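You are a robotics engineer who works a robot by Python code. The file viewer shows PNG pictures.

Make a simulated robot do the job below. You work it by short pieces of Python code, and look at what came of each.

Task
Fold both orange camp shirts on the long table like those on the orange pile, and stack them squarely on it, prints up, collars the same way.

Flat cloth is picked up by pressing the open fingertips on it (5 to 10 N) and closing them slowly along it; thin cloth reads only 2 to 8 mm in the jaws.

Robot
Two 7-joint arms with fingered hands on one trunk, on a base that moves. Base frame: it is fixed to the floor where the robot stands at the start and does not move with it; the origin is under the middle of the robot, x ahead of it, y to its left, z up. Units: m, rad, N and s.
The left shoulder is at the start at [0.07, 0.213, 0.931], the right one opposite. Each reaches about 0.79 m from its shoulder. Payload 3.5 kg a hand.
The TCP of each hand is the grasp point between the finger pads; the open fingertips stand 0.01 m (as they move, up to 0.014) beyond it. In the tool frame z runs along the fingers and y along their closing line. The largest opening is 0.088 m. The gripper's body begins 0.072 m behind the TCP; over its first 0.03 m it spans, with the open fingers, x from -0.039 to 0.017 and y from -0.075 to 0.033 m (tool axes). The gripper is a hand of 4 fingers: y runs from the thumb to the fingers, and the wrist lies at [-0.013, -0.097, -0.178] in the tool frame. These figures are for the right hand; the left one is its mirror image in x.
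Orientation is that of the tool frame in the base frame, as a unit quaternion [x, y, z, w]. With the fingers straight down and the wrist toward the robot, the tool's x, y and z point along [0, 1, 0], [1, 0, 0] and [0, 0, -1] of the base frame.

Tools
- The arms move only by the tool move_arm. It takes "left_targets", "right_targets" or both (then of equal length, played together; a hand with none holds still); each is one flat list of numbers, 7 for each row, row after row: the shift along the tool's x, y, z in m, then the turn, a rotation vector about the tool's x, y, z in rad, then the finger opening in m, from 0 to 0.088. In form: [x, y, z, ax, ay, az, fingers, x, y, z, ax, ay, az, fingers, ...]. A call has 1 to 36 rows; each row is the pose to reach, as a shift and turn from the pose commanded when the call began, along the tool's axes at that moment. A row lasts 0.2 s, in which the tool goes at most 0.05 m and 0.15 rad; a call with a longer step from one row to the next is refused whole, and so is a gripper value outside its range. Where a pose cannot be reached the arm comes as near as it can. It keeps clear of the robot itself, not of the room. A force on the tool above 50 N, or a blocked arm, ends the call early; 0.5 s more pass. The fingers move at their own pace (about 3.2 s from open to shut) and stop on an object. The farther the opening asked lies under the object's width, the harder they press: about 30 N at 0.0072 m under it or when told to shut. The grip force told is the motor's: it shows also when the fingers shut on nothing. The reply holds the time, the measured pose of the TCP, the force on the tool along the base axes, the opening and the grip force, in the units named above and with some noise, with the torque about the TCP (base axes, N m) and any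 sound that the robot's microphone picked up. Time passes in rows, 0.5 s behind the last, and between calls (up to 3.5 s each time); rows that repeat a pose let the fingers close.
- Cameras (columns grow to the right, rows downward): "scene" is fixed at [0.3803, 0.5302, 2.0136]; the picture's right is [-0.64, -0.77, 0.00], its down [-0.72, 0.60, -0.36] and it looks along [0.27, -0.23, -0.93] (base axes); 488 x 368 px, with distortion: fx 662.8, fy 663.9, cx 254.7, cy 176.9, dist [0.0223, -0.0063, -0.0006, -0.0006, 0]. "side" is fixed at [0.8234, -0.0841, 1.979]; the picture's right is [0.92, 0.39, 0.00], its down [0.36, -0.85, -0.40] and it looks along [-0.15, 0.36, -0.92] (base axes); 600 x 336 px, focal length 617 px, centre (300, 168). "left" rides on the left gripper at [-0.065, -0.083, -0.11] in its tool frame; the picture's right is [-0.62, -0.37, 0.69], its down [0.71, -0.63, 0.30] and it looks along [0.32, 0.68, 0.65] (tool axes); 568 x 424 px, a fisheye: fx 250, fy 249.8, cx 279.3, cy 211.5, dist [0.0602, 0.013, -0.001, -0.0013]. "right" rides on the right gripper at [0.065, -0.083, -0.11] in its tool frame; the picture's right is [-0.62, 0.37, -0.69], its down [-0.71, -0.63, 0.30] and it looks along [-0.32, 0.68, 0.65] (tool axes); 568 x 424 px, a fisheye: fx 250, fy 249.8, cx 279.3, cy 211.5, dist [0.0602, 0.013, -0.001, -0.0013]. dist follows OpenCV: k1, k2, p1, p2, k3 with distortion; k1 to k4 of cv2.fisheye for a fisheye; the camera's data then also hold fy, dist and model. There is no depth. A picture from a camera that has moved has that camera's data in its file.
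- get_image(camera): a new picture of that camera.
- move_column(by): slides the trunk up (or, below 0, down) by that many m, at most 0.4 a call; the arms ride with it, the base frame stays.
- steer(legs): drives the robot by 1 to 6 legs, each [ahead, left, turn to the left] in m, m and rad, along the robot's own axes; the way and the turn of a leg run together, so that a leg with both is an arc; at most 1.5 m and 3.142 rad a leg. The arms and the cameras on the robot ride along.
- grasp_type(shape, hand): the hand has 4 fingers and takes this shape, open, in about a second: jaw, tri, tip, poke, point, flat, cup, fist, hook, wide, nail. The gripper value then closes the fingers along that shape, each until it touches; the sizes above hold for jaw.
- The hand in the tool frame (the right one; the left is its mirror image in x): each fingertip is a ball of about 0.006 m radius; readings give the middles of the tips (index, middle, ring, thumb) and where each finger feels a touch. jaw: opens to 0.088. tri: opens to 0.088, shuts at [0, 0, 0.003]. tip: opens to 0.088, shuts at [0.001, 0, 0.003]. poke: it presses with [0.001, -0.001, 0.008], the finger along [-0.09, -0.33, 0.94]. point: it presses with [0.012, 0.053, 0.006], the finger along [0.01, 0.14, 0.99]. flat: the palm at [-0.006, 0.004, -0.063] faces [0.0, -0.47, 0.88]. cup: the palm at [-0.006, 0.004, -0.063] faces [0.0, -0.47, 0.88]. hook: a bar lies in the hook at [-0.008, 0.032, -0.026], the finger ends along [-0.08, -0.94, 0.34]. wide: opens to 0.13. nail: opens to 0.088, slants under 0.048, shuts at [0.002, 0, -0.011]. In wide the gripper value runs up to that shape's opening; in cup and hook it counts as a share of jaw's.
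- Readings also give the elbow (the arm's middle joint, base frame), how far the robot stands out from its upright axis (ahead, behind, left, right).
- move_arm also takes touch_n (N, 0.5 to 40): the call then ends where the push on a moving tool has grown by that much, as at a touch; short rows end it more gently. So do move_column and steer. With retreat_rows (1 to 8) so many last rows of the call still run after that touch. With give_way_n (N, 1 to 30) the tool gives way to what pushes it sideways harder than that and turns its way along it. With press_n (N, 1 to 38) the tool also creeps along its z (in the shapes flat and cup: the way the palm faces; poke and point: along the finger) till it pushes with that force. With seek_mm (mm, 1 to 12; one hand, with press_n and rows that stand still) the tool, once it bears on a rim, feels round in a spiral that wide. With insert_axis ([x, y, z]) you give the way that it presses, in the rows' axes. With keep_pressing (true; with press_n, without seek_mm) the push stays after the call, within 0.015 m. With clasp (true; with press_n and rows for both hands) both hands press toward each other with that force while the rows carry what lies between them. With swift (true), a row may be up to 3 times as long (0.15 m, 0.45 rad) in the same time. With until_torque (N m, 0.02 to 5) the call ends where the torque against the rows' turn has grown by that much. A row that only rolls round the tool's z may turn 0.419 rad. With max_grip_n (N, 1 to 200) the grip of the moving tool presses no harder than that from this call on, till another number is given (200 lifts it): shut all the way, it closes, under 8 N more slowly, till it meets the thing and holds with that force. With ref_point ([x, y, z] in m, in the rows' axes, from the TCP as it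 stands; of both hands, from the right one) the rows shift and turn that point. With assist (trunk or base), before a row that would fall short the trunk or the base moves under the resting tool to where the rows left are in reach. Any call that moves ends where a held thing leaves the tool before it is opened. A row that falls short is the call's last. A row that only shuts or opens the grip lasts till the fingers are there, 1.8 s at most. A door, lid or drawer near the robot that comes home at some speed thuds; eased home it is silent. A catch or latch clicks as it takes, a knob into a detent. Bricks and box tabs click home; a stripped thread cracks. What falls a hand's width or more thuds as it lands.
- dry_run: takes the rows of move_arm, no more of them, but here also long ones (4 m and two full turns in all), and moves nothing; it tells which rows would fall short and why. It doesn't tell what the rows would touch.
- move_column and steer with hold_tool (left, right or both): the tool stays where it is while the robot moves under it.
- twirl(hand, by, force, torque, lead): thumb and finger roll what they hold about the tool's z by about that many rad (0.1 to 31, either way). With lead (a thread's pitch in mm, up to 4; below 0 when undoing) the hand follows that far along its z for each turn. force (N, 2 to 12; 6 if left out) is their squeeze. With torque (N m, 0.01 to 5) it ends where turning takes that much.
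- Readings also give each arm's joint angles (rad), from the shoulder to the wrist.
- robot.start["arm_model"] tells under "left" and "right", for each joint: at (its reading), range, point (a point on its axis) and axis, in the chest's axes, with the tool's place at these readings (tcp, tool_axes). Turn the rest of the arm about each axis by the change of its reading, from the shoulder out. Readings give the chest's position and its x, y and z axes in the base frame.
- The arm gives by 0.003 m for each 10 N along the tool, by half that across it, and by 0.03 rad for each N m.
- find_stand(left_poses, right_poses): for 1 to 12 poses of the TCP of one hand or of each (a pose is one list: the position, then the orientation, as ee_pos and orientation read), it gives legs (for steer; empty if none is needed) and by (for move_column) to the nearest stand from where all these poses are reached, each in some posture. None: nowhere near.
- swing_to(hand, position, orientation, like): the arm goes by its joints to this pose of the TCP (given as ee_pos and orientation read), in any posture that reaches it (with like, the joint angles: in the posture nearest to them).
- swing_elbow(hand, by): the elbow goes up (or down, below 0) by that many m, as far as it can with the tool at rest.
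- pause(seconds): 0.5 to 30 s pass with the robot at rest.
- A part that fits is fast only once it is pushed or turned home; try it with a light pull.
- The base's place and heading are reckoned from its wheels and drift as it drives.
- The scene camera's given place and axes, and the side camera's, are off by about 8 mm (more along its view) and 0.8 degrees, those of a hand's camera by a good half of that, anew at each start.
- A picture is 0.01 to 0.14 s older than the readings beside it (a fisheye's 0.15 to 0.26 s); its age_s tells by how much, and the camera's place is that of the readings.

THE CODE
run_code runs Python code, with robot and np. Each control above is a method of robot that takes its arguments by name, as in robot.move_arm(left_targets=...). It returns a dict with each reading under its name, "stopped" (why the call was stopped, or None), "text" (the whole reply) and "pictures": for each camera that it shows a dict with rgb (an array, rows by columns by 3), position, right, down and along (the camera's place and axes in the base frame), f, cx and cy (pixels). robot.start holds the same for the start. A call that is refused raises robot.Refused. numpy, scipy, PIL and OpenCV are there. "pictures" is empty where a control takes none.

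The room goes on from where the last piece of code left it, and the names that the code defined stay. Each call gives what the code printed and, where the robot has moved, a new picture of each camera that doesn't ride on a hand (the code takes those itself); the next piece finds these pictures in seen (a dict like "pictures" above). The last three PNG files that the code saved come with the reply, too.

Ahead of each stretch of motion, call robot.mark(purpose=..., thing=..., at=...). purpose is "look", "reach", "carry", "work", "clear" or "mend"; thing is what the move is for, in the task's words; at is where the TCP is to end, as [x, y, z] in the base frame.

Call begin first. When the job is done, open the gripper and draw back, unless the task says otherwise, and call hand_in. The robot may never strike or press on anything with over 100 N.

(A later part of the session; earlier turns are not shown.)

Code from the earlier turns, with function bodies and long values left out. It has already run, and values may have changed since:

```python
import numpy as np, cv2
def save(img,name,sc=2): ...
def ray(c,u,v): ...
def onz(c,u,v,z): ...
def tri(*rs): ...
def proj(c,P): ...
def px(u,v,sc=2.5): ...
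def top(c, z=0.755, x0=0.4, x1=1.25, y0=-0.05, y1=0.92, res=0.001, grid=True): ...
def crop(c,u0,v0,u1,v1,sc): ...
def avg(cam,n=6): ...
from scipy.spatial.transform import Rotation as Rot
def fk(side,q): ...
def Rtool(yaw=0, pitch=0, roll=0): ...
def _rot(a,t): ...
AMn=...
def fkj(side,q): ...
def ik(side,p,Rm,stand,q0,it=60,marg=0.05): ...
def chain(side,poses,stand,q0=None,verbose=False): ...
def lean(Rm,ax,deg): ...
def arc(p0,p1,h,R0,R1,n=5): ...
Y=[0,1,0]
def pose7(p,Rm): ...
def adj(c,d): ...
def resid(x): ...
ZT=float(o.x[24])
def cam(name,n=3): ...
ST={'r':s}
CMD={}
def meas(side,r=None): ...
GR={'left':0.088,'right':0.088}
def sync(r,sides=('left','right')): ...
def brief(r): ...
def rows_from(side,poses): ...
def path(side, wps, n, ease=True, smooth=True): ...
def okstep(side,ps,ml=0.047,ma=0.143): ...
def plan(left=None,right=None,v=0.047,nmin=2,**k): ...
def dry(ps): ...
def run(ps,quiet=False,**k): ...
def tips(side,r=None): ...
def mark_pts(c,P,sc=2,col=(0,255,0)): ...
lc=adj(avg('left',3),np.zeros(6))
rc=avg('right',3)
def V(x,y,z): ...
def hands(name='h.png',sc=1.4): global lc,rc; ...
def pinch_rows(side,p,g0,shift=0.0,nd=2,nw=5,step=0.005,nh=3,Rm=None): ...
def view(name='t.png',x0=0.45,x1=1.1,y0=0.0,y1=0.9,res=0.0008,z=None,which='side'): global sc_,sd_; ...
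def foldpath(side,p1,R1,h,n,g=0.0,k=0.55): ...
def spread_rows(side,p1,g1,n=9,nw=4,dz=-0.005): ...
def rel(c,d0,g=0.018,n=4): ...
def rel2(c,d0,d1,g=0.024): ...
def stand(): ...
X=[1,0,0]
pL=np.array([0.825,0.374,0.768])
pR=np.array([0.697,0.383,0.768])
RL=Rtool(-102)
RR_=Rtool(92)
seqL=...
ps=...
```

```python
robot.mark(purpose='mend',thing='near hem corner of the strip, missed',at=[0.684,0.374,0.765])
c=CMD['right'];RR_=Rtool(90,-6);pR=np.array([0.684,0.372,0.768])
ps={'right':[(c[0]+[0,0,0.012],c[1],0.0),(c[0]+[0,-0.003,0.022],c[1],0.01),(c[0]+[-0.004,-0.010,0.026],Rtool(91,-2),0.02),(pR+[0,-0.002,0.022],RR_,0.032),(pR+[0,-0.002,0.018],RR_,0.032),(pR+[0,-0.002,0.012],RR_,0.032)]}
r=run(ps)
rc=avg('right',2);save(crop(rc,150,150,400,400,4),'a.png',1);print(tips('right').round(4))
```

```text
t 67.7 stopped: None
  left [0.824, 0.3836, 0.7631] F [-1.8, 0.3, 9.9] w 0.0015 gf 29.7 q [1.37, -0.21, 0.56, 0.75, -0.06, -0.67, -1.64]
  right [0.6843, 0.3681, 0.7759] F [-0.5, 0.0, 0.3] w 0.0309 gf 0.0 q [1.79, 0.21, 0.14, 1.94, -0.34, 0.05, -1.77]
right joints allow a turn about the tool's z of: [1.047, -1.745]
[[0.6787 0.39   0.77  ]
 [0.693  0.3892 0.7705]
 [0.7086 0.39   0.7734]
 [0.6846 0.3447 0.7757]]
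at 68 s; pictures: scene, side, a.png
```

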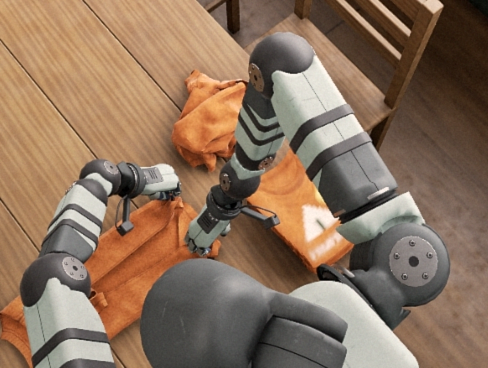

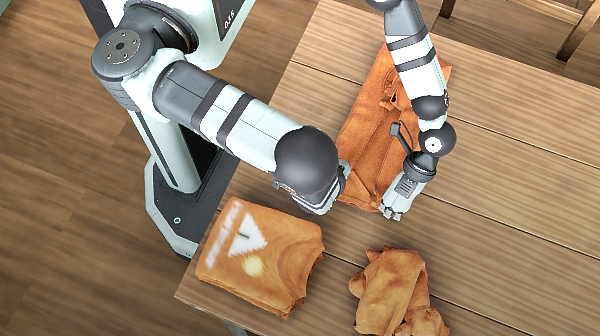

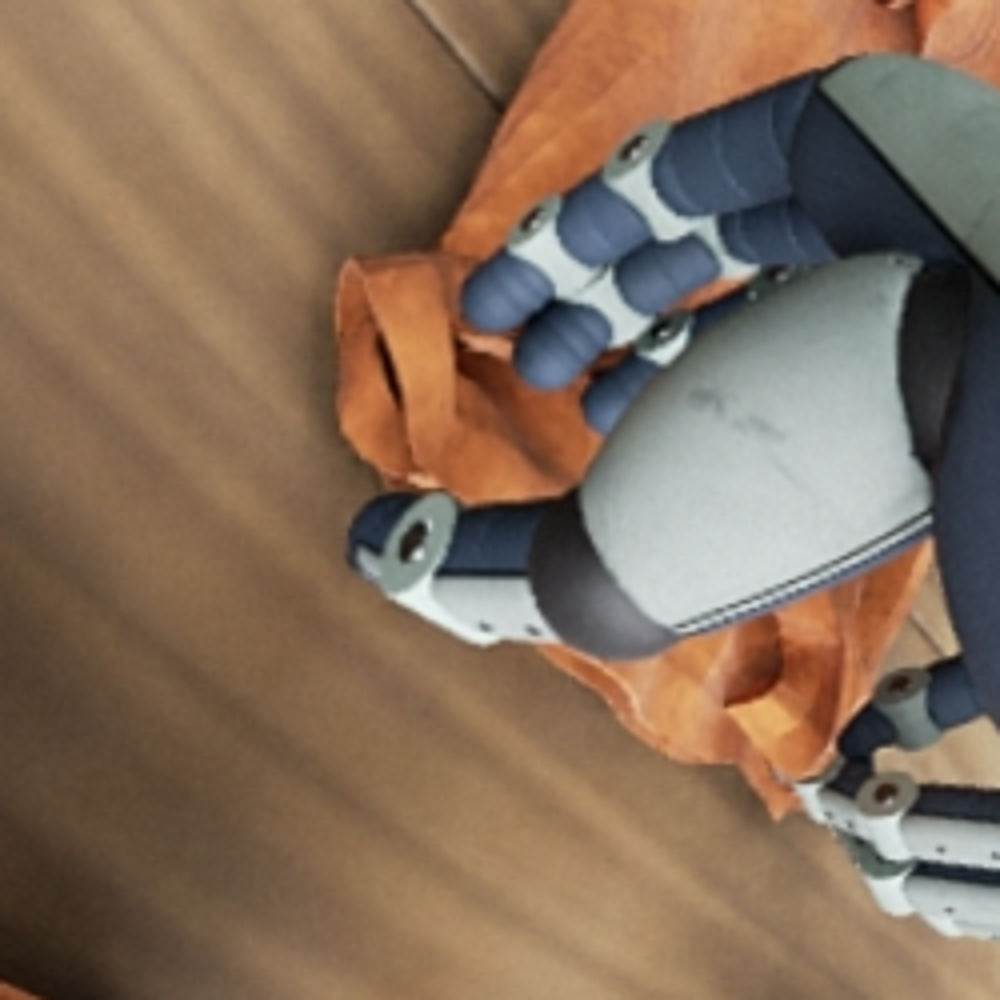

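```python
def run(ps,quiet=False,**k):
    n=len(next(iter(ps.values())));nc=int(np.ceil(n/36));m=int(np.ceil(n/nc))
    for i in range(0,n,m):
        r=robot.move_arm(**{sd+'_targets':rows_from(sd,p[i:i+m]) for sd,p in ps.items()},**k);ST['r']=r
        for sd,p in ps.items():
            e=p[min(i+m,n)-1];GR[sd]=e[2];mp,mR=meas(sd,r)
            if 'press_n' in k: CMD[sd]=(mp-[0,0,0.0003*max(0,r[sd+'_force'][2])],e[1] if not r['stopped'] else mR)
            elif r['stopped'] or np.linalg.norm(mp-e[0])>0.0015 or Rot.from_matrix(mR.T@e[1]).magnitude()>0.02:CMD[sd]=(mp,mR)
            else:CMD[sd]=(np.array(e[0],float),e[1])
        if r['stopped']:break
    if not quiet:brief(r)
    extra=[l for l in r['text'].split('\n') if not l.startswith(('left_','right_','time','trunk','robot x','stands','chest','left joints','right joints'))]
    if extra:print('\n'.join(extra))
    return r
CMD['right']=meas('right');CMD['left']=(meas('left')[0]-[0,0,0.003],CMD['left'][1])
RR_=Rtool(90,6);pR=np.array([0.684,0.374,0.766]);c=CMD['right']
rows=[(c[0]+[0,0.002,-0.001],Rtool(90,0),0.032),(c[0]+[0,0.004,-0.003],RR_,0.032),(pR,RR_,0.032)]+pinch_rows('right',pR,0.032,0.009,nd=0,nw=4,step=0.0045,Rm=RR_)
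r=run({'right':rows},press_n=8,max_grip_n=14)
print(r['right_fingertips']);hands();save(crop(rc,150,150,400,400,4),'a.png',1)
```

```text
t 71.8 stopped: None
  left [0.8239, 0.3836, 0.7632] F [-1.0, -0.1, 9.0] w 0.0015 gf 30.3 q [1.37, -0.21, 0.56, 0.75, -0.06, -0.67, -1.64]
  right [0.6839, 0.3835, 0.7615] F [-1.1, -1.1, 7.3] w 0.0094 gf 13.5 q [1.64, 0.33, 0.15, 1.82, -0.55, -0.06, -1.9]
[[0.0039, 0.008, 0.0026], [-0.0089, 0.0081, 0.002], [-0.0228, 0.0058, -0.0004], [0.0001, -0.0053, 0.0]]
at 72 s; pictures: scene, side, h.png, a.png
```

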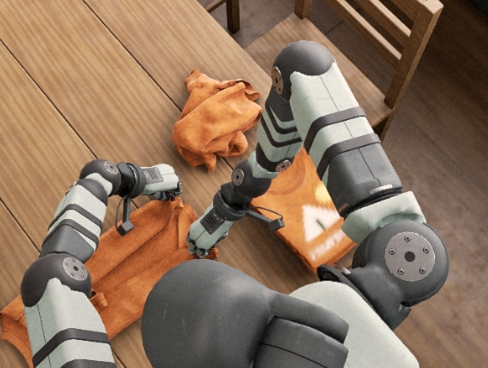

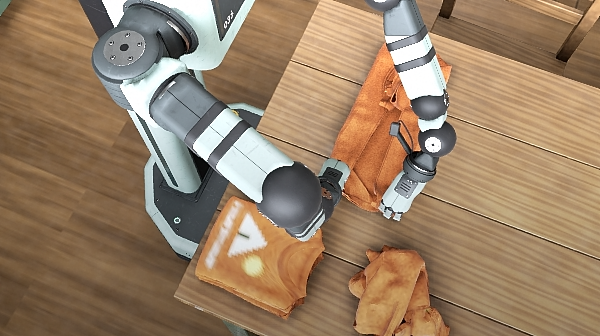

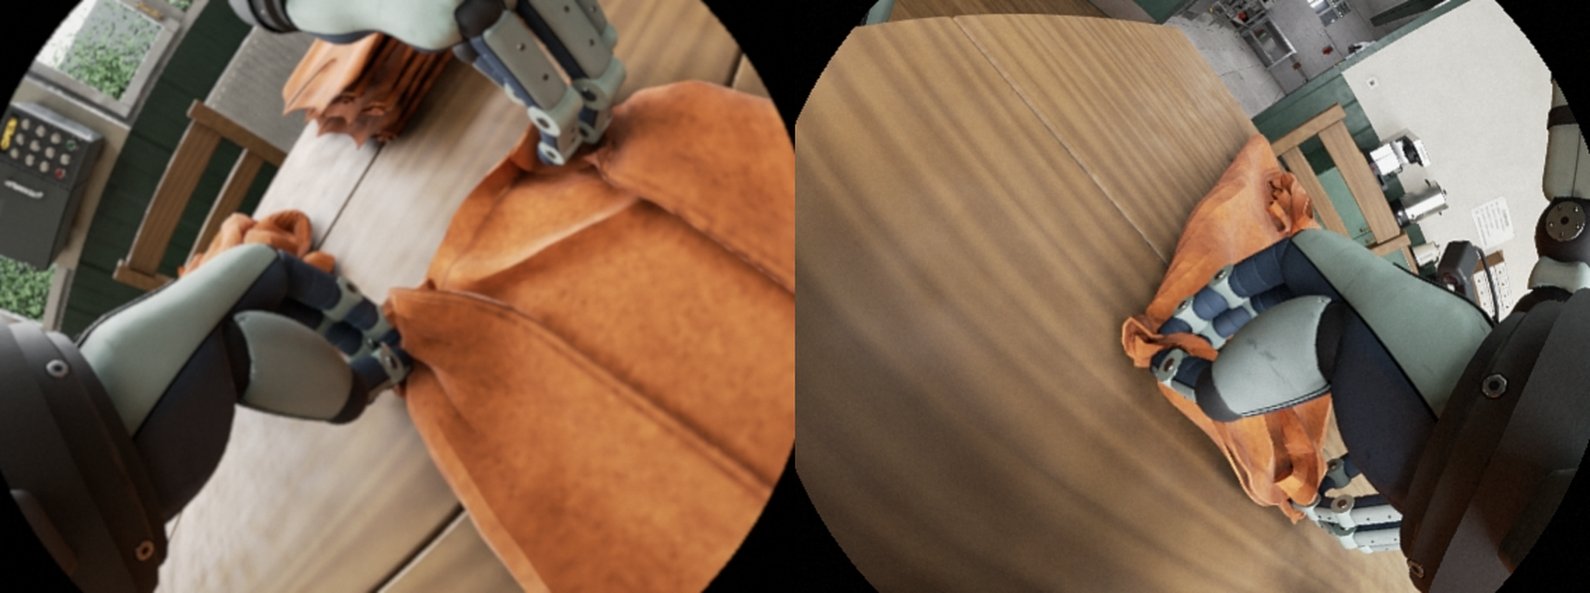

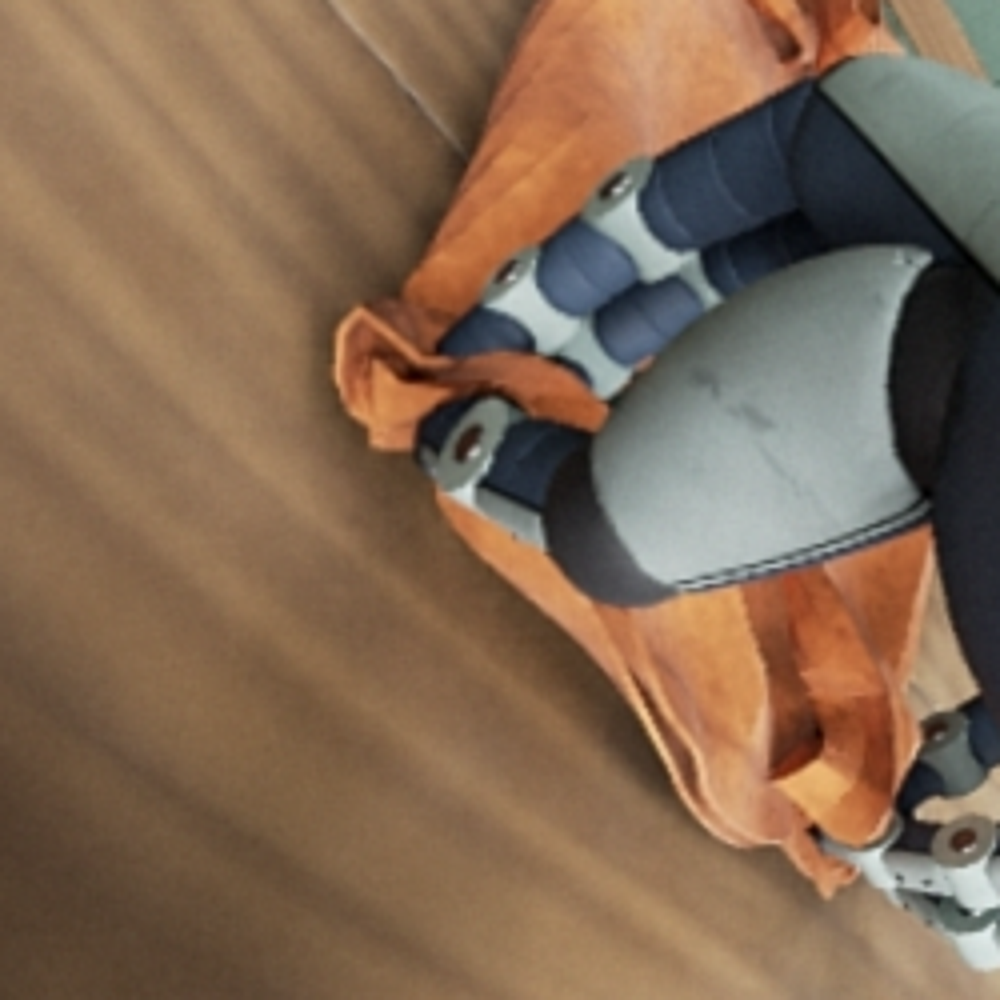

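```python
robot.mark(purpose='work',thing='fold the hem of the shirt up to its shoulders',at=[0.685,0.725,0.795])
cL,cR=CMD['left'],CMD['right']
ps=plan(left=[(cL[0]+[0.001,0.006,0.018],cL[1],0),(np.array([0.828,0.425,0.815]),cL[1],0)],right=[(cR[0]+[-0.002,0.006,0.018],cR[1],0),(np.array([0.678,0.425,0.815]),Rtool(90,2),0)],v=0.02)
r=run(ps);hands();view(y0=0.28,res=0.0007,which='both',x0=0.55,x1=1.0)
```

```text
t 74.1 stopped: None
  left [0.8282, 0.4264, 0.8139] F [0.1, 0.1, -0.1] w 0.0007 gf 30.3 q [1.6, -0.06, 0.56, 1.09, -0.1, -0.6, -1.63]
  right [0.6782, 0.4242, 0.814] F [-0.2, -0.2, 0.2] w 0.0032 gf 14.3 q [1.84, 0.21, 0.22, 2.02, -0.41, 0.08, -1.75]
at 74 s; pictures: scene, side, h.png, t.png
```

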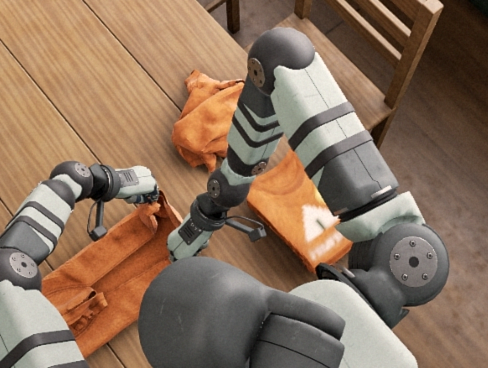

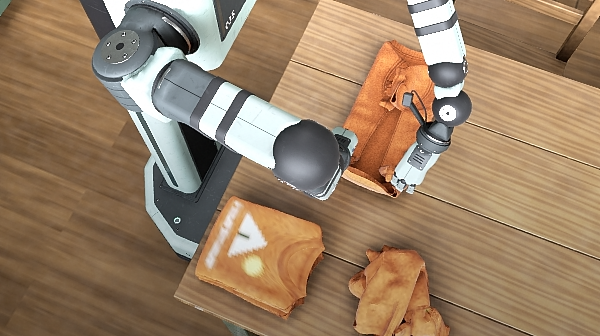

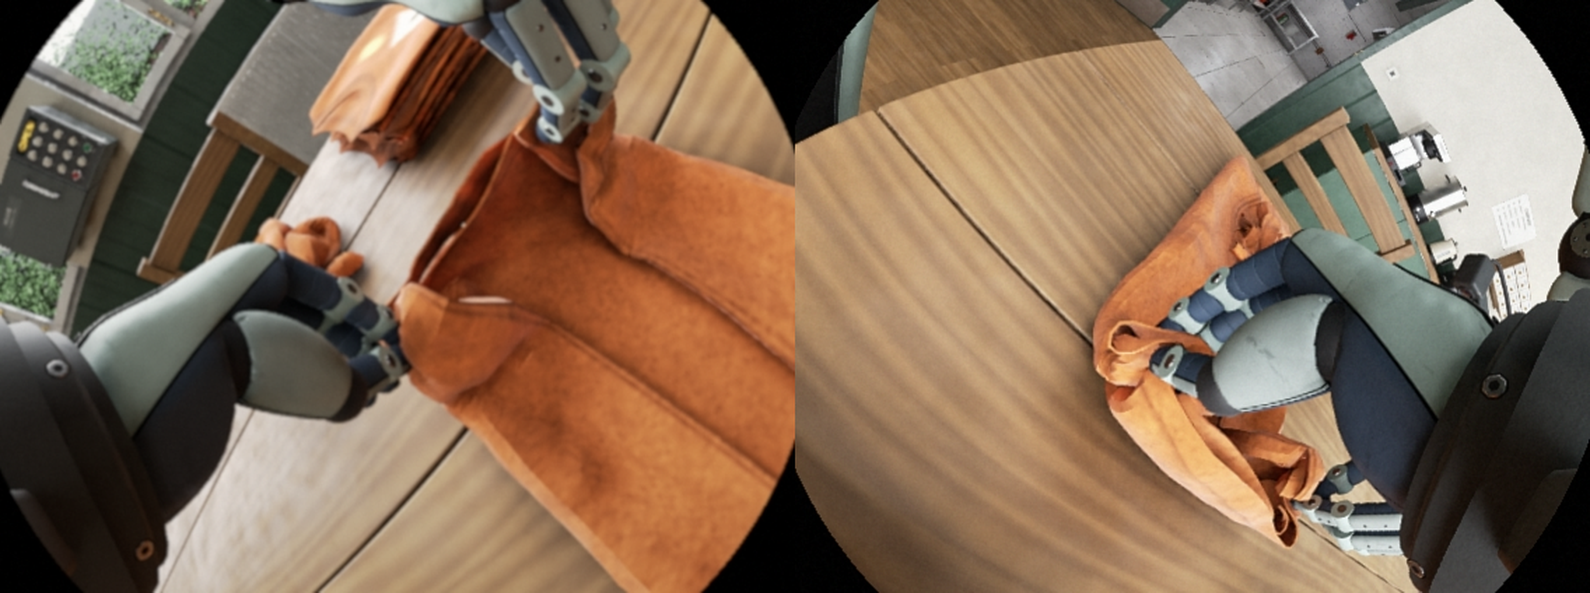

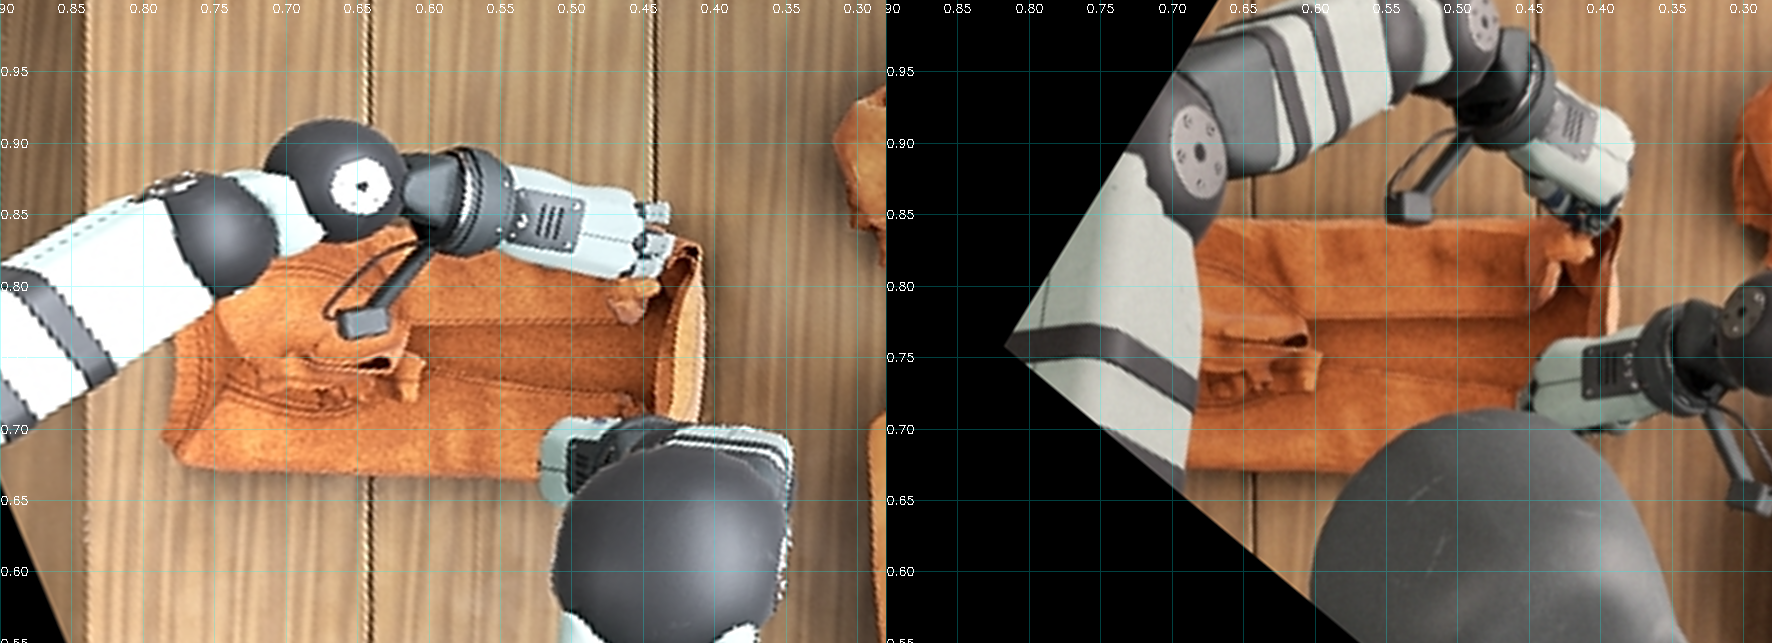

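```python
ps=plan(left=[(np.array([0.830,0.50,0.872]),lean(Rtool(-102),X,-6),0),(np.array([0.832,0.57,0.89]),lean(Rtool(-102),X,-12),0),(np.array([0.834,0.65,0.85]),lean(Rtool(-98),X,-20),0),(np.array([0.835,0.718,0.797]),lean(Rtool(-95),X,-28),0)],
        right=[(np.array([0.680,0.50,0.872]),Rtool(90),0),(np.array([0.682,0.57,0.89]),Rtool(88),0),(np.array([0.684,0.65,0.85]),Rtool(85),0),(np.array([0.686,0.718,0.795]),lean(Rtool(82),X,-3),0)],v=0.032)
r=dry(ps)
if 'every row' in r['text']:
    r=run(ps);hands();view(y0=0.4,res=0.0006,which='both',x0=0.55,x1=1.0)
```

```text
14 rows; dry: every row is in reach
left fingertips at the last pose, as now bent (base frame): [[0.828, 0.707, 0.798], [0.843, 0.719, 0.797], [0.858, 0.715, 0.798], [0.834, 0.717, 0.799]]
right fingertips at the last pose, as now bent (base frame): [[0.681, 0.725, 0.792], [0.696, 0.721, 0.793], [0.709, 0.716, 0.795], [0.686, 0.713, 0.794]]
t 78.0 stopped: None
  left [0.8348, 0.7182, 0.7964] F [0.2, -2.0, 0.4] w 0.0007 gf 29.5 q [1.11, 0.63, 1.0, 0.63, -0.46, -1.36, -1.92]
  right [0.6868, 0.7172, 0.7951] F [-0.2, -0.5, 0.2] w 0.0032 gf 13.6 q [1.43, -0.36, 0.97, 1.25, 0.43, 0.12, -1.36]
at 78 s; pictures: scene, side, h.png, t.png
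```

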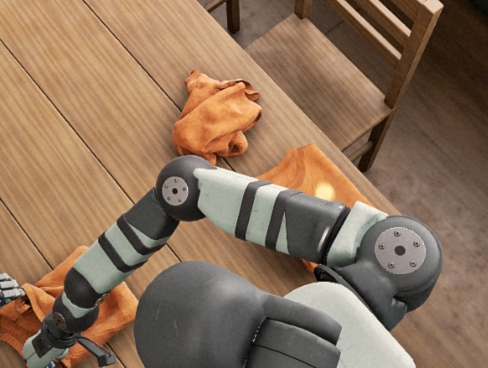

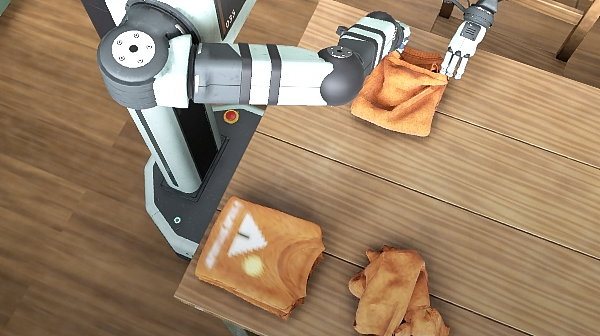

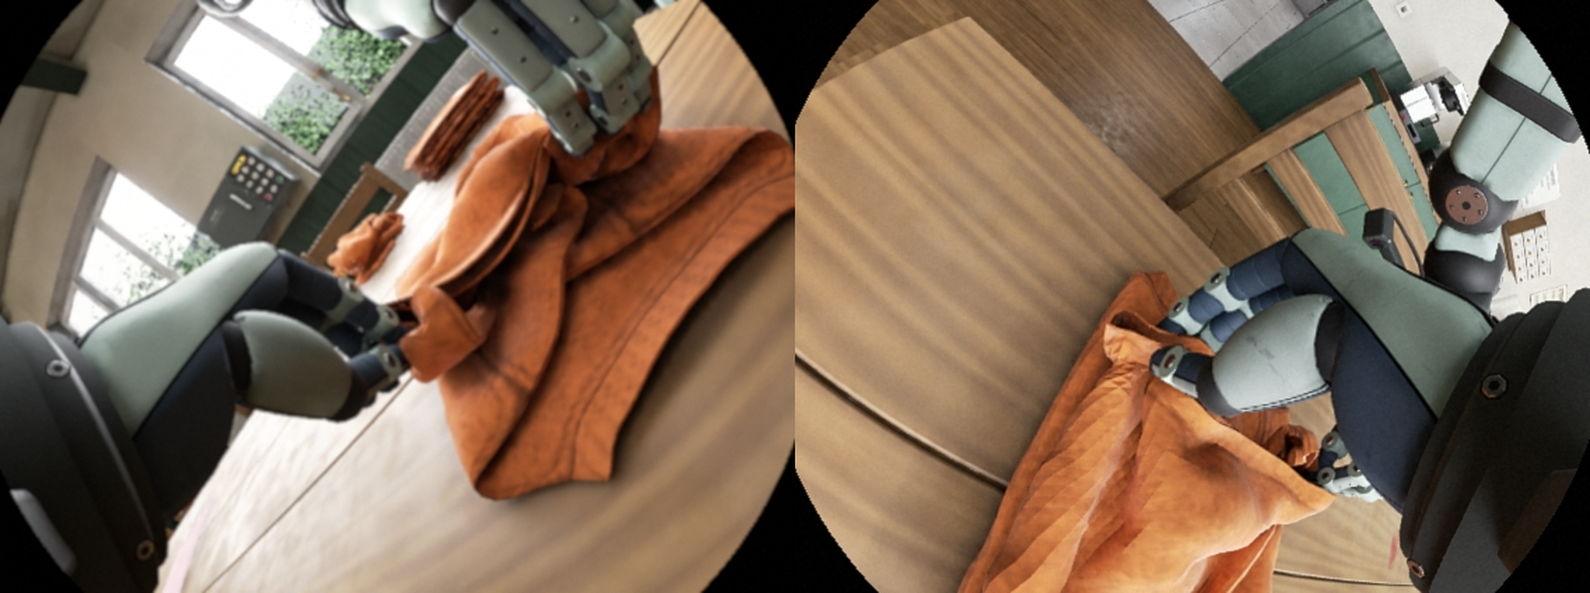

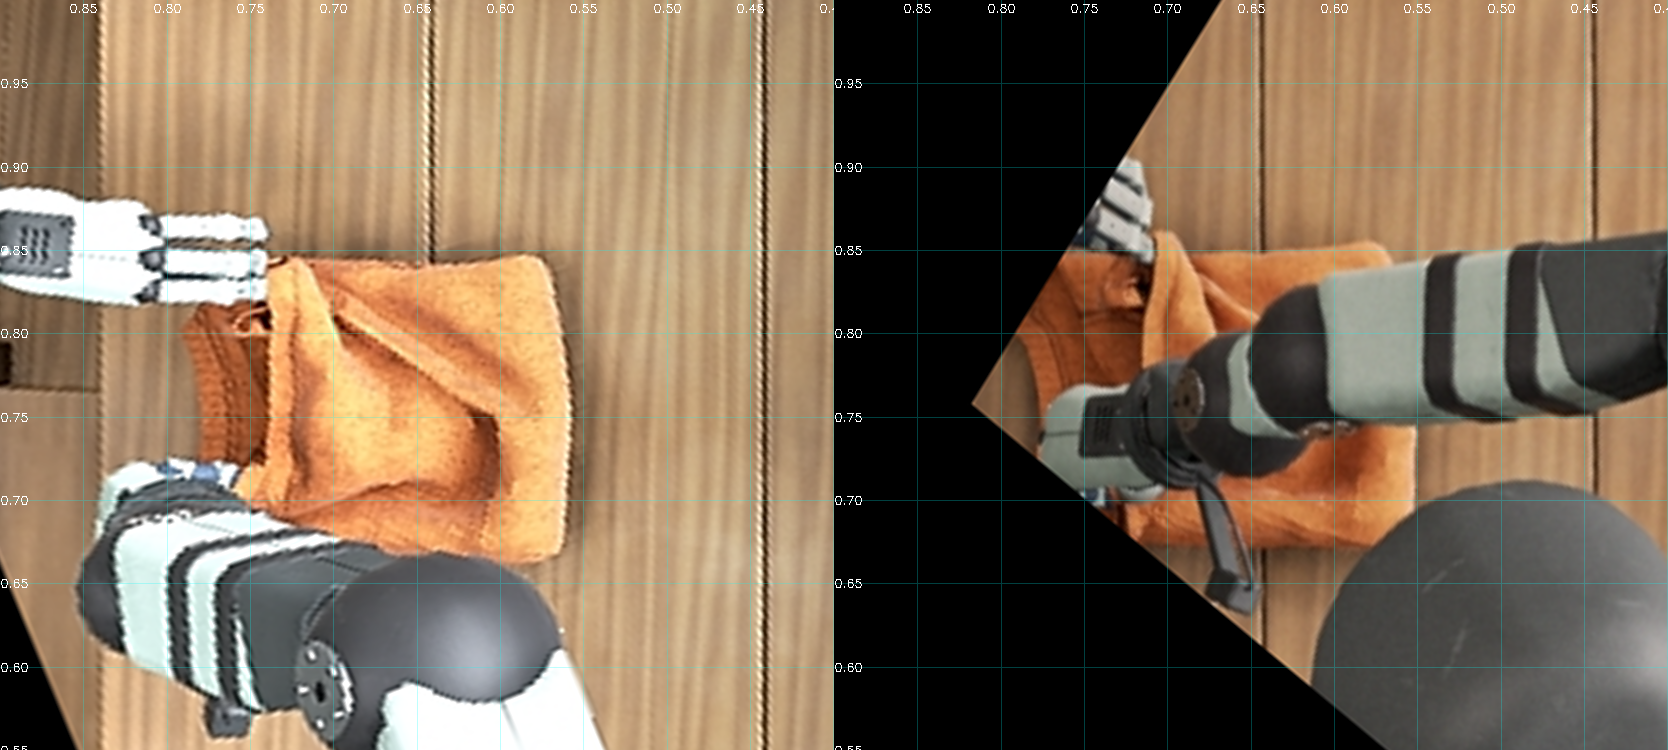

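```python
ps=plan(left=[(np.array([0.834,0.738,0.783]),lean(Rtool(-95),X,-30),0)],right=[(np.array([0.686,0.740,0.783]),Rtool(82,2),0)],v=0.012)
eL,eR=ps['left'][-1],ps['right'][-1]
for sd,e in(('left',eL),('right',eR)):
    ps[sd]+=[(e[0],e[1],0.01),(e[0]+[0,0.002,0.002],e[1],0.018),(e[0]+[0,0.004,0.005],e[1],0.024),(e[0]+[0,0.004,0.008],e[1],0.024),(e[0]+[0,0.006,0.025],e[1],0.024),(e[0]+[0,0.004,0.055],e[1],0.024)]
r=dry(ps)
if 'every row' in r['text']:
    robot.mark(purpose='clear',thing='hem of the folded shirt',at=ps['right'][-1][0].tolist())
    r=run(ps);hands();view(y0=0.4,res=0.0006,which='both',x0=0.55,x1=1.0)
```

```text
9 rows; dry: every row is in reach
left fingertips at the last pose, as now bent (base frame): [[0.827, 0.731, 0.84], [0.842, 0.743, 0.838], [0.857, 0.739, 0.839], [0.833, 0.741, 0.84]]
right fingertips at the last pose, as now bent (base frame): [[0.681, 0.751, 0.835], [0.696, 0.747, 0.836], [0.709, 0.742, 0.838], [0.686, 0.739, 0.837]]
t 81.0 stopped: None
  left [0.8345, 0.7418, 0.8382] F [0.3, -2.0, 0.0] w 0.0252 gf 0.1 q [1.23, 0.75, 1.02, 0.8, -0.26, -1.38, -2.07]
  right [0.6872, 0.7439, 0.8377] F [0.0, -0.3, 0.1] w 0.0233 gf 0.0 q [1.44, -0.32, 1.13, 1.29, 0.48, 0.16, -1.41]
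at 81 s; pictures: scene, side, h.png, t.png
```

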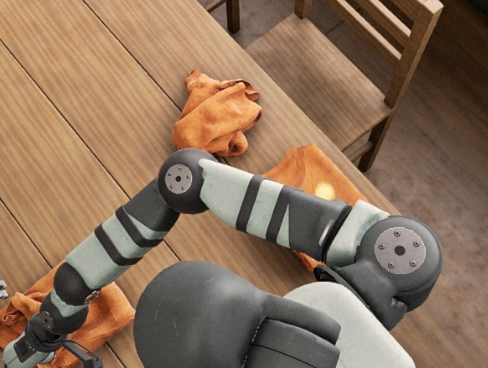

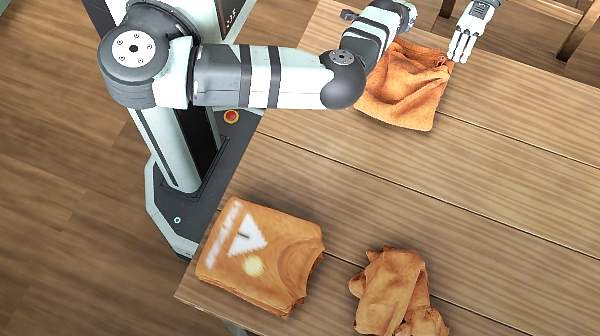

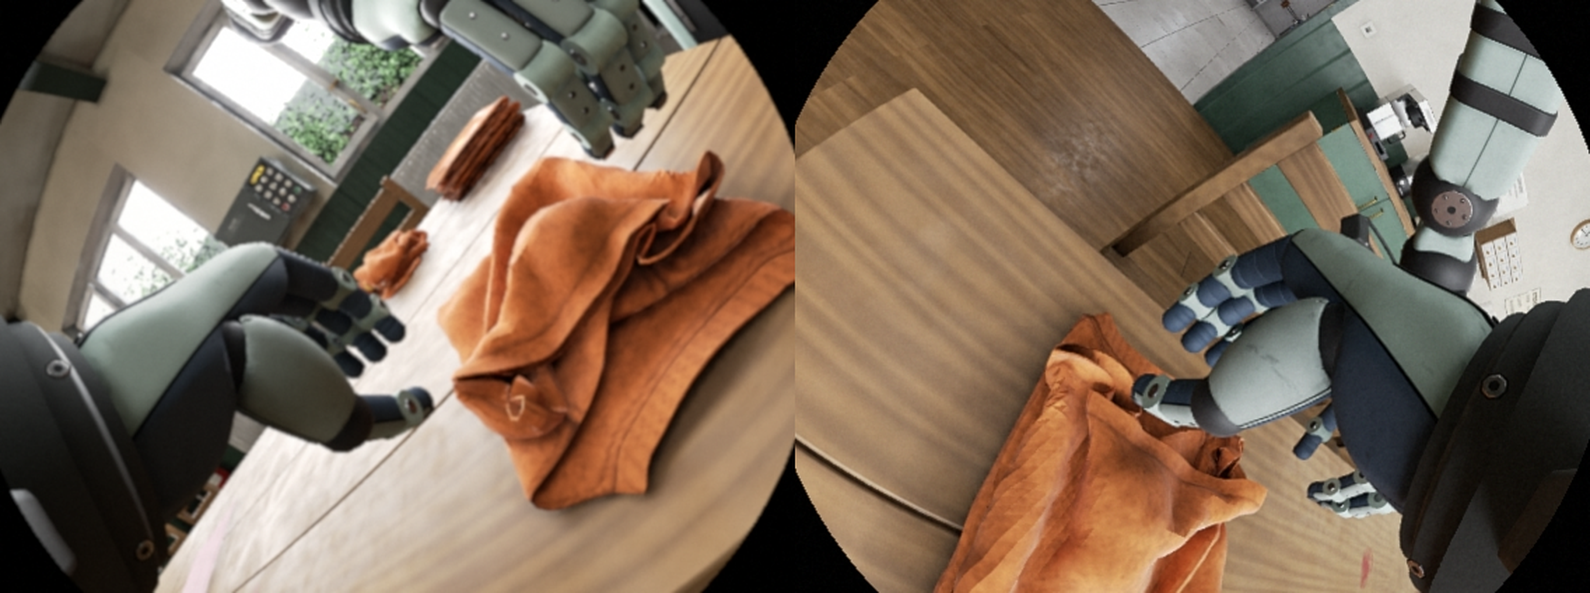

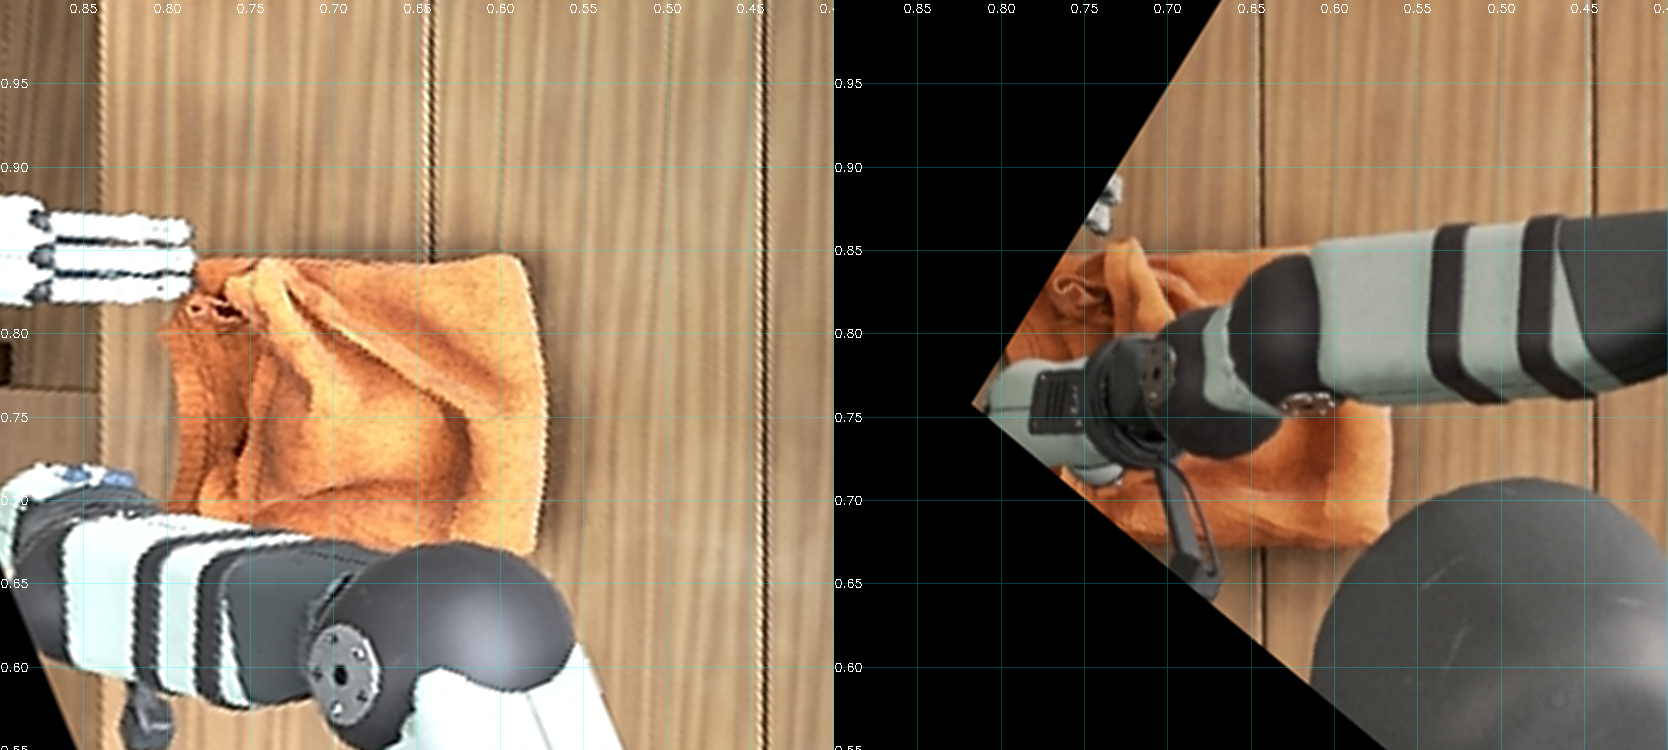

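```python
def pair(cx,cy,z,ang,half,RL0,RR0,pl=0):
    # ang: rotation since pick-up (deg); at 0 the left hand is far (+x)
    Rz=Rot.from_euler('z',ang,degrees=True).as_matrix();d=Rz@np.array([half,0,0]);c=np.array([cx,cy,z])
    return (c+d,lean(Rz@RL0,Y,-pl)),(c-d,lean(Rz@RR0,Y,-pl))
st0=stand();qL=ST['r']['left_joint angles'];qR=ST['r']['right_joint angles']
for yl,yr in ((-100,75),(-100,60)):
    RL0,RR0=Rtool(yl,-10),Rtool(yr,10)
    seq=[pair(0.757,0.60,0.80,0,0.069,RL0,RR0),pair(0.757,0.595,0.765,0,0.069,RL0,RR0),pair(0.757,0.65,0.86,0,0.069,RL0,RR0),pair(0.757,0.69,0.95,0,0.069,RL0,RR0),pair(0.757,0.66,1.02,15,0.069,RL0,RR0),pair(0.77,0.58,1.05,45,0.069,RL0,RR0),pair(0.79,0.50,1.06,70,0.069,RL0,RR0),pair(0.80,0.48,1.06,90,0.069,RL0,RR0)]
    eL,q1=chain('left',[a for a,b in seq],st0,qL);eR,q2=chain('right',[b for a,b in seq],st0,qR);print(yl,yr,eL.round(3),eR.round(3),q1.round(2),q2.round(2))
    res=[]
    for x in (0.1,0.15,0.2,0.24):
      for y in (0.05,0.15,0.25,0.35):
        for h in (0,20):
          for z in (1.1,1.21):
            s2=[pair(0.78,0.187,1.02,90,0.069,RL0,RR0),pair(0.70,0.187,0.98,90,0.069,RL0,RR0,3),pair(0.62,0.187,0.90,90,0.069,RL0,RR0,10),pair(0.53,0.187,0.83,90,0.069,RL0,RR0,20)]
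            a,qa=chain('left',[a for a,b in s2],(x,y,h,z),q1);b,qb=chain('right',[b for a,b in s2],(x,y,h,z),q2)
            res.append((round(max(a.max(),b.max()),3),(x,y,h,z),qa.round(1).tolist(),qb.round(1).tolist()))
    res.sort(key=lambda r:r[0])
    for r_ in res[:14]:print(r_)
```

```text
-100 75 [0. 0. 0. 0. 0. 0. 0. 0.] [0. 0. 0. 0. 0. 0. 0. 0.] [ 2.49  0.22  0.79  2.02  0.71 -0.13 -0.04] [ 2.09 -0.03  0.51  1.08  0.44 -1.75 -2.89]
(np.float64(0.0), (0.2, 0.15, 20, 1.21), [1.7, -0.2, 0.7, 2.2, 0.9, 1.1, 0.3], [1.9, 0.4, 0.4, 2.1, 0.2, -0.3, -2.7])
(np.float64(0.0), (0.24, 0.05, 20, 1.21), [1.6, -0.1, -0.1, 2.3, -1.4, 1.2, -1.6], [1.6, 0.3, 1.0, 2.0, 0.7, -0.2, -2.6])
(np.float64(0.007), (0.24, 0.15, 20, 1.21), [1.6, -0.4, 0.7, 2.2, 1.4, 1.2, 0.8], [1.8, 0.5, 0.6, 2.2, 0.5, -0.1, -2.7])
(np.float64(0.019), (0.2, 0.05, 20, 1.21), [1.8, 0.2, 0.3, 2.2, -0.5, 1.1, -1.2], [1.9, 0.0, 0.4, 1.9, 0.0, -0.4, -2.4])
(np.float64(0.02), (0.2, 0.15, 20, 1.1), [2.2, -0.3, 0.8, 2.4, 0.9, 0.9, 0.5], [2.4, 0.2, 0.2, 2.3, -0.0, -0.5, -2.5])
(np.float64(0.02), (0.24, 0.15, 20, 1.1), [2.0, -0.4, 1.0, 2.5, 1.4, 0.8, 0.8], [2.2, 0.6, 0.8, 2.4, 0.6, -0.3, -2.5])
(np.float64(0.025), (0.24, 0.25, 20, 1.21), [1.4, -0.4, 1.0, 2.0, 1.4, 1.1, 0.4], [2.0, 0.6, 0.1, 2.3, 0.2, -0.1, -2.9])
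(np.float64(0.026), (0.2, 0.25, 20, 1.21), [1.4, -0.4, 1.0, 1.9, 1.4, 1.1, 0.3], [2.1, 0.6, 0.1, 2.2, 0.2, -0.3, -3.0])
(np.float64(0.032), (0.24, 0.25, 20, 1.1), [1.9, -0.4, 1.2, 2.3, 1.4, 0.7, 0.6], [1.8, 1.2, 1.2, 2.5, 1.2, -0.4, -2.9])
(np.float64(0.034), (0.2, 0.05, 20, 1.1), [1.7, 0.7, 1.2, 2.5, 0.9, 0.9, -0.6], [2.1, 0.3, 0.8, 2.1, 0.4, -0.5, -2.4])
(np.float64(0.035), (0.2, 0.25, 20, 1.1), [1.9, -0.4, 1.2, 2.2, 1.4, 0.7, 0.5], [2.5, 0.3, -0.2, 2.4, -0.1, -0.5, -2.8])
(np.float64(0.039), (0.24, 0.05, 20, 1.1), [0.9, 0.8, 2.1, 2.5, 1.4, 1.0, -0.8], [2.3, 0.1, 0.6, 2.2, 0.0, -0.4, -2.2])
(np.float64(0.041), (0.15, 0.15, 20, 1.21), [1.7, -0.0, 0.7, 2.0, 0.6, 1.0, -0.3], [1.9, 0.5, 0.6, 1.9, 0.5, -0.4, -2.8])
(np.float64(0.043), (0.24, 0.25, 0, 1.1), [2.1, -0.4, 1.1, 2.5, 1.4, 0.5, 1.1], [2.4, -0.1, 0.1, 2.3, -0.3, -0.6, -2.7])
-100 60 [0. 0. 0. 0. 0. 0. 0. 0.] [0. 0. 0. 0. 0. 0. 0. 0.] [ 2.49  0.22  0.79  2.02  0.71 -0.13 -0.04] [ 2.06  0.09  0.69  1.12  0.81 -1.61 -2.95]
(np.float64(0.0), (0.2, 0.05, 20, 1.21), [1.8, 0.2, 0.3, 2.2, -0.5, 1.1, -1.2], [1.4, 0.6, 1.3, 2.0, 0.9, -0.0, -2.6])
(np.float64(0.0), (0.2, 0.15, 20, 1.1), [2.2, -0.3, 0.8, 2.4, 0.9, 0.9, 0.5], [2.2, 0.8, 0.6, 2.4, 0.5, -0.3, -2.5])
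(np.float64(0.0), (0.2, 0.15, 20, 1.21), [1.7, -0.2, 0.7, 2.2, 0.9, 1.1, 0.3], [1.6, 0.8, 0.9, 2.2, 0.6, -0.1, -2.7])
(np.float64(0.0), (0.24, 0.05, 20, 1.21), [1.6, -0.1, -0.1, 2.3, -1.4, 1.2, -1.6], [1.3, 0.6, 1.3, 2.1, 0.9, 0.1, -2.5])
(np.float64(0.007), (0.2, 0.05, 20, 1.1), [1.7, 0.7, 1.2, 2.5, 0.9, 0.9, -0.6], [2.3, 0.2, 0.5, 2.2, -0.0, -0.3, -2.1])
(np.float64(0.007), (0.24, 0.15, 20, 1.21), [1.6, -0.4, 0.7, 2.2, 1.4, 1.2, 0.8], [1.6, 0.9, 0.9, 2.3, 0.6, 0.0, -2.7])
(np.float64(0.02), (0.24, 0.15, 20, 1.1), [2.0, -0.4, 1.0, 2.5, 1.4, 0.8, 0.8], [1.4, 1.0, 1.6, 2.5, 1.1, -0.2, -2.4])
(np.float64(0.022), (0.15, 0.15, 20, 1.21), [1.7, -0.0, 0.7, 2.0, 0.6, 1.0, -0.3], [2.0, 0.4, 0.2, 2.0, -0.1, -0.3, -2.6])
(np.float64(0.025), (0.24, 0.25, 20, 1.21), [1.4, -0.4, 1.0, 2.0, 1.4, 1.1, 0.4], [2.0, 0.9, 0.1, 2.3, 0.3, -0.1, -3.0])
(np.float64(0.026), (0.2, 0.25, 20, 1.21), [1.4, -0.4, 1.0, 1.9, 1.4, 1.1, 0.3], [2.0, 0.9, 0.2, 2.2, 0.3, -0.2, -3.0])
(np.float64(0.032), (0.24, 0.25, 20, 1.1), [1.9, -0.4, 1.2, 2.3, 1.4, 0.7, 0.6], [1.7, 1.4, 1.4, 2.5, 1.2, -0.4, -2.8])
(np.float64(0.035), (0.2, 0.25, 20, 1.1), [1.9, -0.4, 1.2, 2.2, 1.4, 0.7, 0.5], [2.6, 0.5, -0.3, 2.4, -0.1, -0.4, -2.8])
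(np.float64(0.036), (0.15, 0.15, 20, 1.1), [2.1, -0.1, 0.9, 2.2, 0.8, 0.8, 0.1], [2.4, 0.1, -0.1, 2.2, -0.5, -0.5, -2.3])
(np.float64(0.037), (0.2, 0.25, 0, 1.21), [1.6, -0.4, 0.7, 2.1, 1.4, 0.9, 0.9], [1.8, 0.5, 0.7, 2.0, 0.5, -0.4, -2.9])
at 81 s; pictures: none, as the robot has not moved
```

```python
def chainm(side,poses,stand_,q0):
    q=np.array(q0);m=9;em=0;rg=AMn[side]['rg']
    for p,Rm in poses:
        q,e,P=ik(side,p,Rm,stand_,q);em=max(em,e);m=min(m,(q-rg[:,0]).min(),(rg[:,1]-q).min())
    return em,m,q
def tobase(pose,sa,sb):
    Ra=Rot.from_euler('z',sa[2],degrees=True).as_matrix();Rb=Rot.from_euler('z',sb[2],degrees=True).as_matrix()
    return Rb@Ra.T@(pose[0]-[sa[0],sa[1],sa[3]])+[sb[0],sb[1],sb[3]],Rb@Ra.T@pose[1]
RL0,RR0=Rtool(-98,-10),Rtool(72,10)
seq=[pair(0.757,0.60,0.80,0,0.069,RL0,RR0),pair(0.757,0.595,0.765,0,0.069,RL0,RR0),pair(0.757,0.65,0.86,0,0.069,RL0,RR0),pair(0.757,0.69,0.95,0,0.069,RL0,RR0),pair(0.757,0.66,1.02,10,0.069,RL0,RR0)]
e,m,q1=chainm('left',[a for a,b in seq],st0,qL);print(e,m);e,m,q2=chainm('right',[b for a,b in seq],st0,qR);print(e,m)
res=[]
for x in (0.15,0.2,0.25,0.3):
  for y in (-0.2,-0.12,-0.05,0.03,0.1):
    if np.hypot(x-0.525,y-0.11)<0.32:continue
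    for h in (25,35,45,55):
        sb=(x,y,h,1.21)
        s2=[pair(0.78,0.187,1.03,90,0.069,RL0,RR0),pair(0.70,0.187,0.98,90,0.069,RL0,RR0,3),pair(0.62,0.187,0.90,90,0.069,RL0,RR0,10),pair(0.53,0.187,0.83,90,0.069,RL0,RR0,20)]
        a,ma,qa=chainm('left',[a for a,b in s2],sb,q1);b,mb,qb=chainm('right',[b for a,b in s2],sb,q2)
        res.append((round(max(a,b),3),-round(min(ma,mb),2),sb,qa.round(1).tolist(),qb.round(1).tolist()))
res.sort(key=lambda r:r[:2])
for r_ in res[:14]:print(r_)
```

```text
0.0001525983514830352 0.6102281398760665
4.314926213062487e-05 0.37976206040917665
(np.float64(0.0), np.float64(-0.39), (0.3, -0.12, 35, 1.21), [1.7, 0.9, 0.4, 2.1, -0.3, 0.4, -1.8], [1.5, 0.1, 1.1, 1.8, 0.6, -0.1, -2.2])
(np.float64(0.0), np.float64(-0.22), (0.3, -0.12, 25, 1.21), [1.8, 1.2, 0.2, 2.2, -0.4, 0.4, -1.9], [1.5, -0.1, 1.2, 1.6, 0.8, -0.2, -2.3])
(np.float64(0.0), np.float64(-0.19), (0.3, -0.12, 45, 1.21), [1.7, 0.7, 0.5, 2.0, -0.2, 0.4, -1.6], [1.5, 0.4, 1.1, 1.9, 0.7, 0.0, -2.2])
(np.float64(0.0), np.float64(-0.15), (0.25, -0.12, 35, 1.21), [1.7, 0.8, 0.5, 2.0, -0.2, 0.4, -1.6], [1.4, 0.3, 1.4, 1.6, 1.0, -0.1, -2.5])
(np.float64(0.0), np.float64(-0.13), (0.3, -0.2, 45, 1.21), [1.4, 1.0, 1.1, 1.8, 0.1, 0.1, -1.8], [1.5, 0.1, 1.1, 1.6, 0.7, -0.1, -2.2])
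(np.float64(0.0), np.float64(-0.07), (0.2, 0.1, 25, 1.21), [1.7, -0.0, 0.6, 2.2, 0.3, 1.1, -0.5], [1.7, 0.6, 0.8, 2.1, 0.6, -0.2, -2.7])
(np.float64(0.006), np.float64(-0.05), (0.2, 0.03, 25, 1.21), [1.7, 0.4, 0.4, 2.2, -0.3, 1.0, -1.2], [1.9, 0.1, 0.4, 1.9, 0.0, -0.3, -2.3])
(np.float64(0.008), np.float64(-0.05), (0.2, -0.05, 35, 1.21), [1.8, 0.1, 0.2, 2.0, -0.5, 0.7, -1.1], [1.9, 0.1, 0.5, 1.9, 0.0, -0.3, -2.2])
(np.float64(0.018), np.float64(-0.05), (0.25, -0.12, 45, 1.21), [1.8, 0.3, 0.3, 1.9, -0.4, 0.4, -1.3], [1.5, 0.5, 1.1, 1.9, 0.7, -0.1, -2.3])
(np.float64(0.021), np.float64(-0.05), (0.2, 0.03, 35, 1.21), [1.6, 0.3, 0.6, 2.1, -0.1, 0.9, -1.2], [1.6, 0.7, 1.0, 2.1, 0.7, -0.1, -2.6])
(np.float64(0.029), np.float64(-0.05), (0.3, -0.12, 55, 1.21), [1.6, 0.6, 0.8, 1.9, -0.0, 0.3, -1.7], [1.5, 0.6, 1.1, 2.1, 0.7, 0.1, -2.2])
(np.float64(0.033), np.float64(-0.05), (0.15, 0.1, 25, 1.21), [1.6, 0.2, 0.8, 2.0, 0.3, 1.0, -0.8], [1.9, 0.4, 0.5, 1.9, 0.2, -0.4, -2.6])
(np.float64(0.037), np.float64(-0.05), (0.2, 0.1, 35, 1.21), [1.5, 0.2, 0.9, 2.1, 0.3, 1.0, -1.0], [1.8, 0.8, 0.6, 2.2, 0.5, -0.1, -2.7])
(np.float64(0.045), np.float64(-0.05), (0.3, -0.2, 55, 1.21), [1.8, 0.1, 0.0, 1.6, -0.7, 0.2, -1.2], [1.5, 0.4, 1.2, 1.8, 0.7, -0.0, -2.2])
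at 81 s; pictures: none, as the robot has not moved
```

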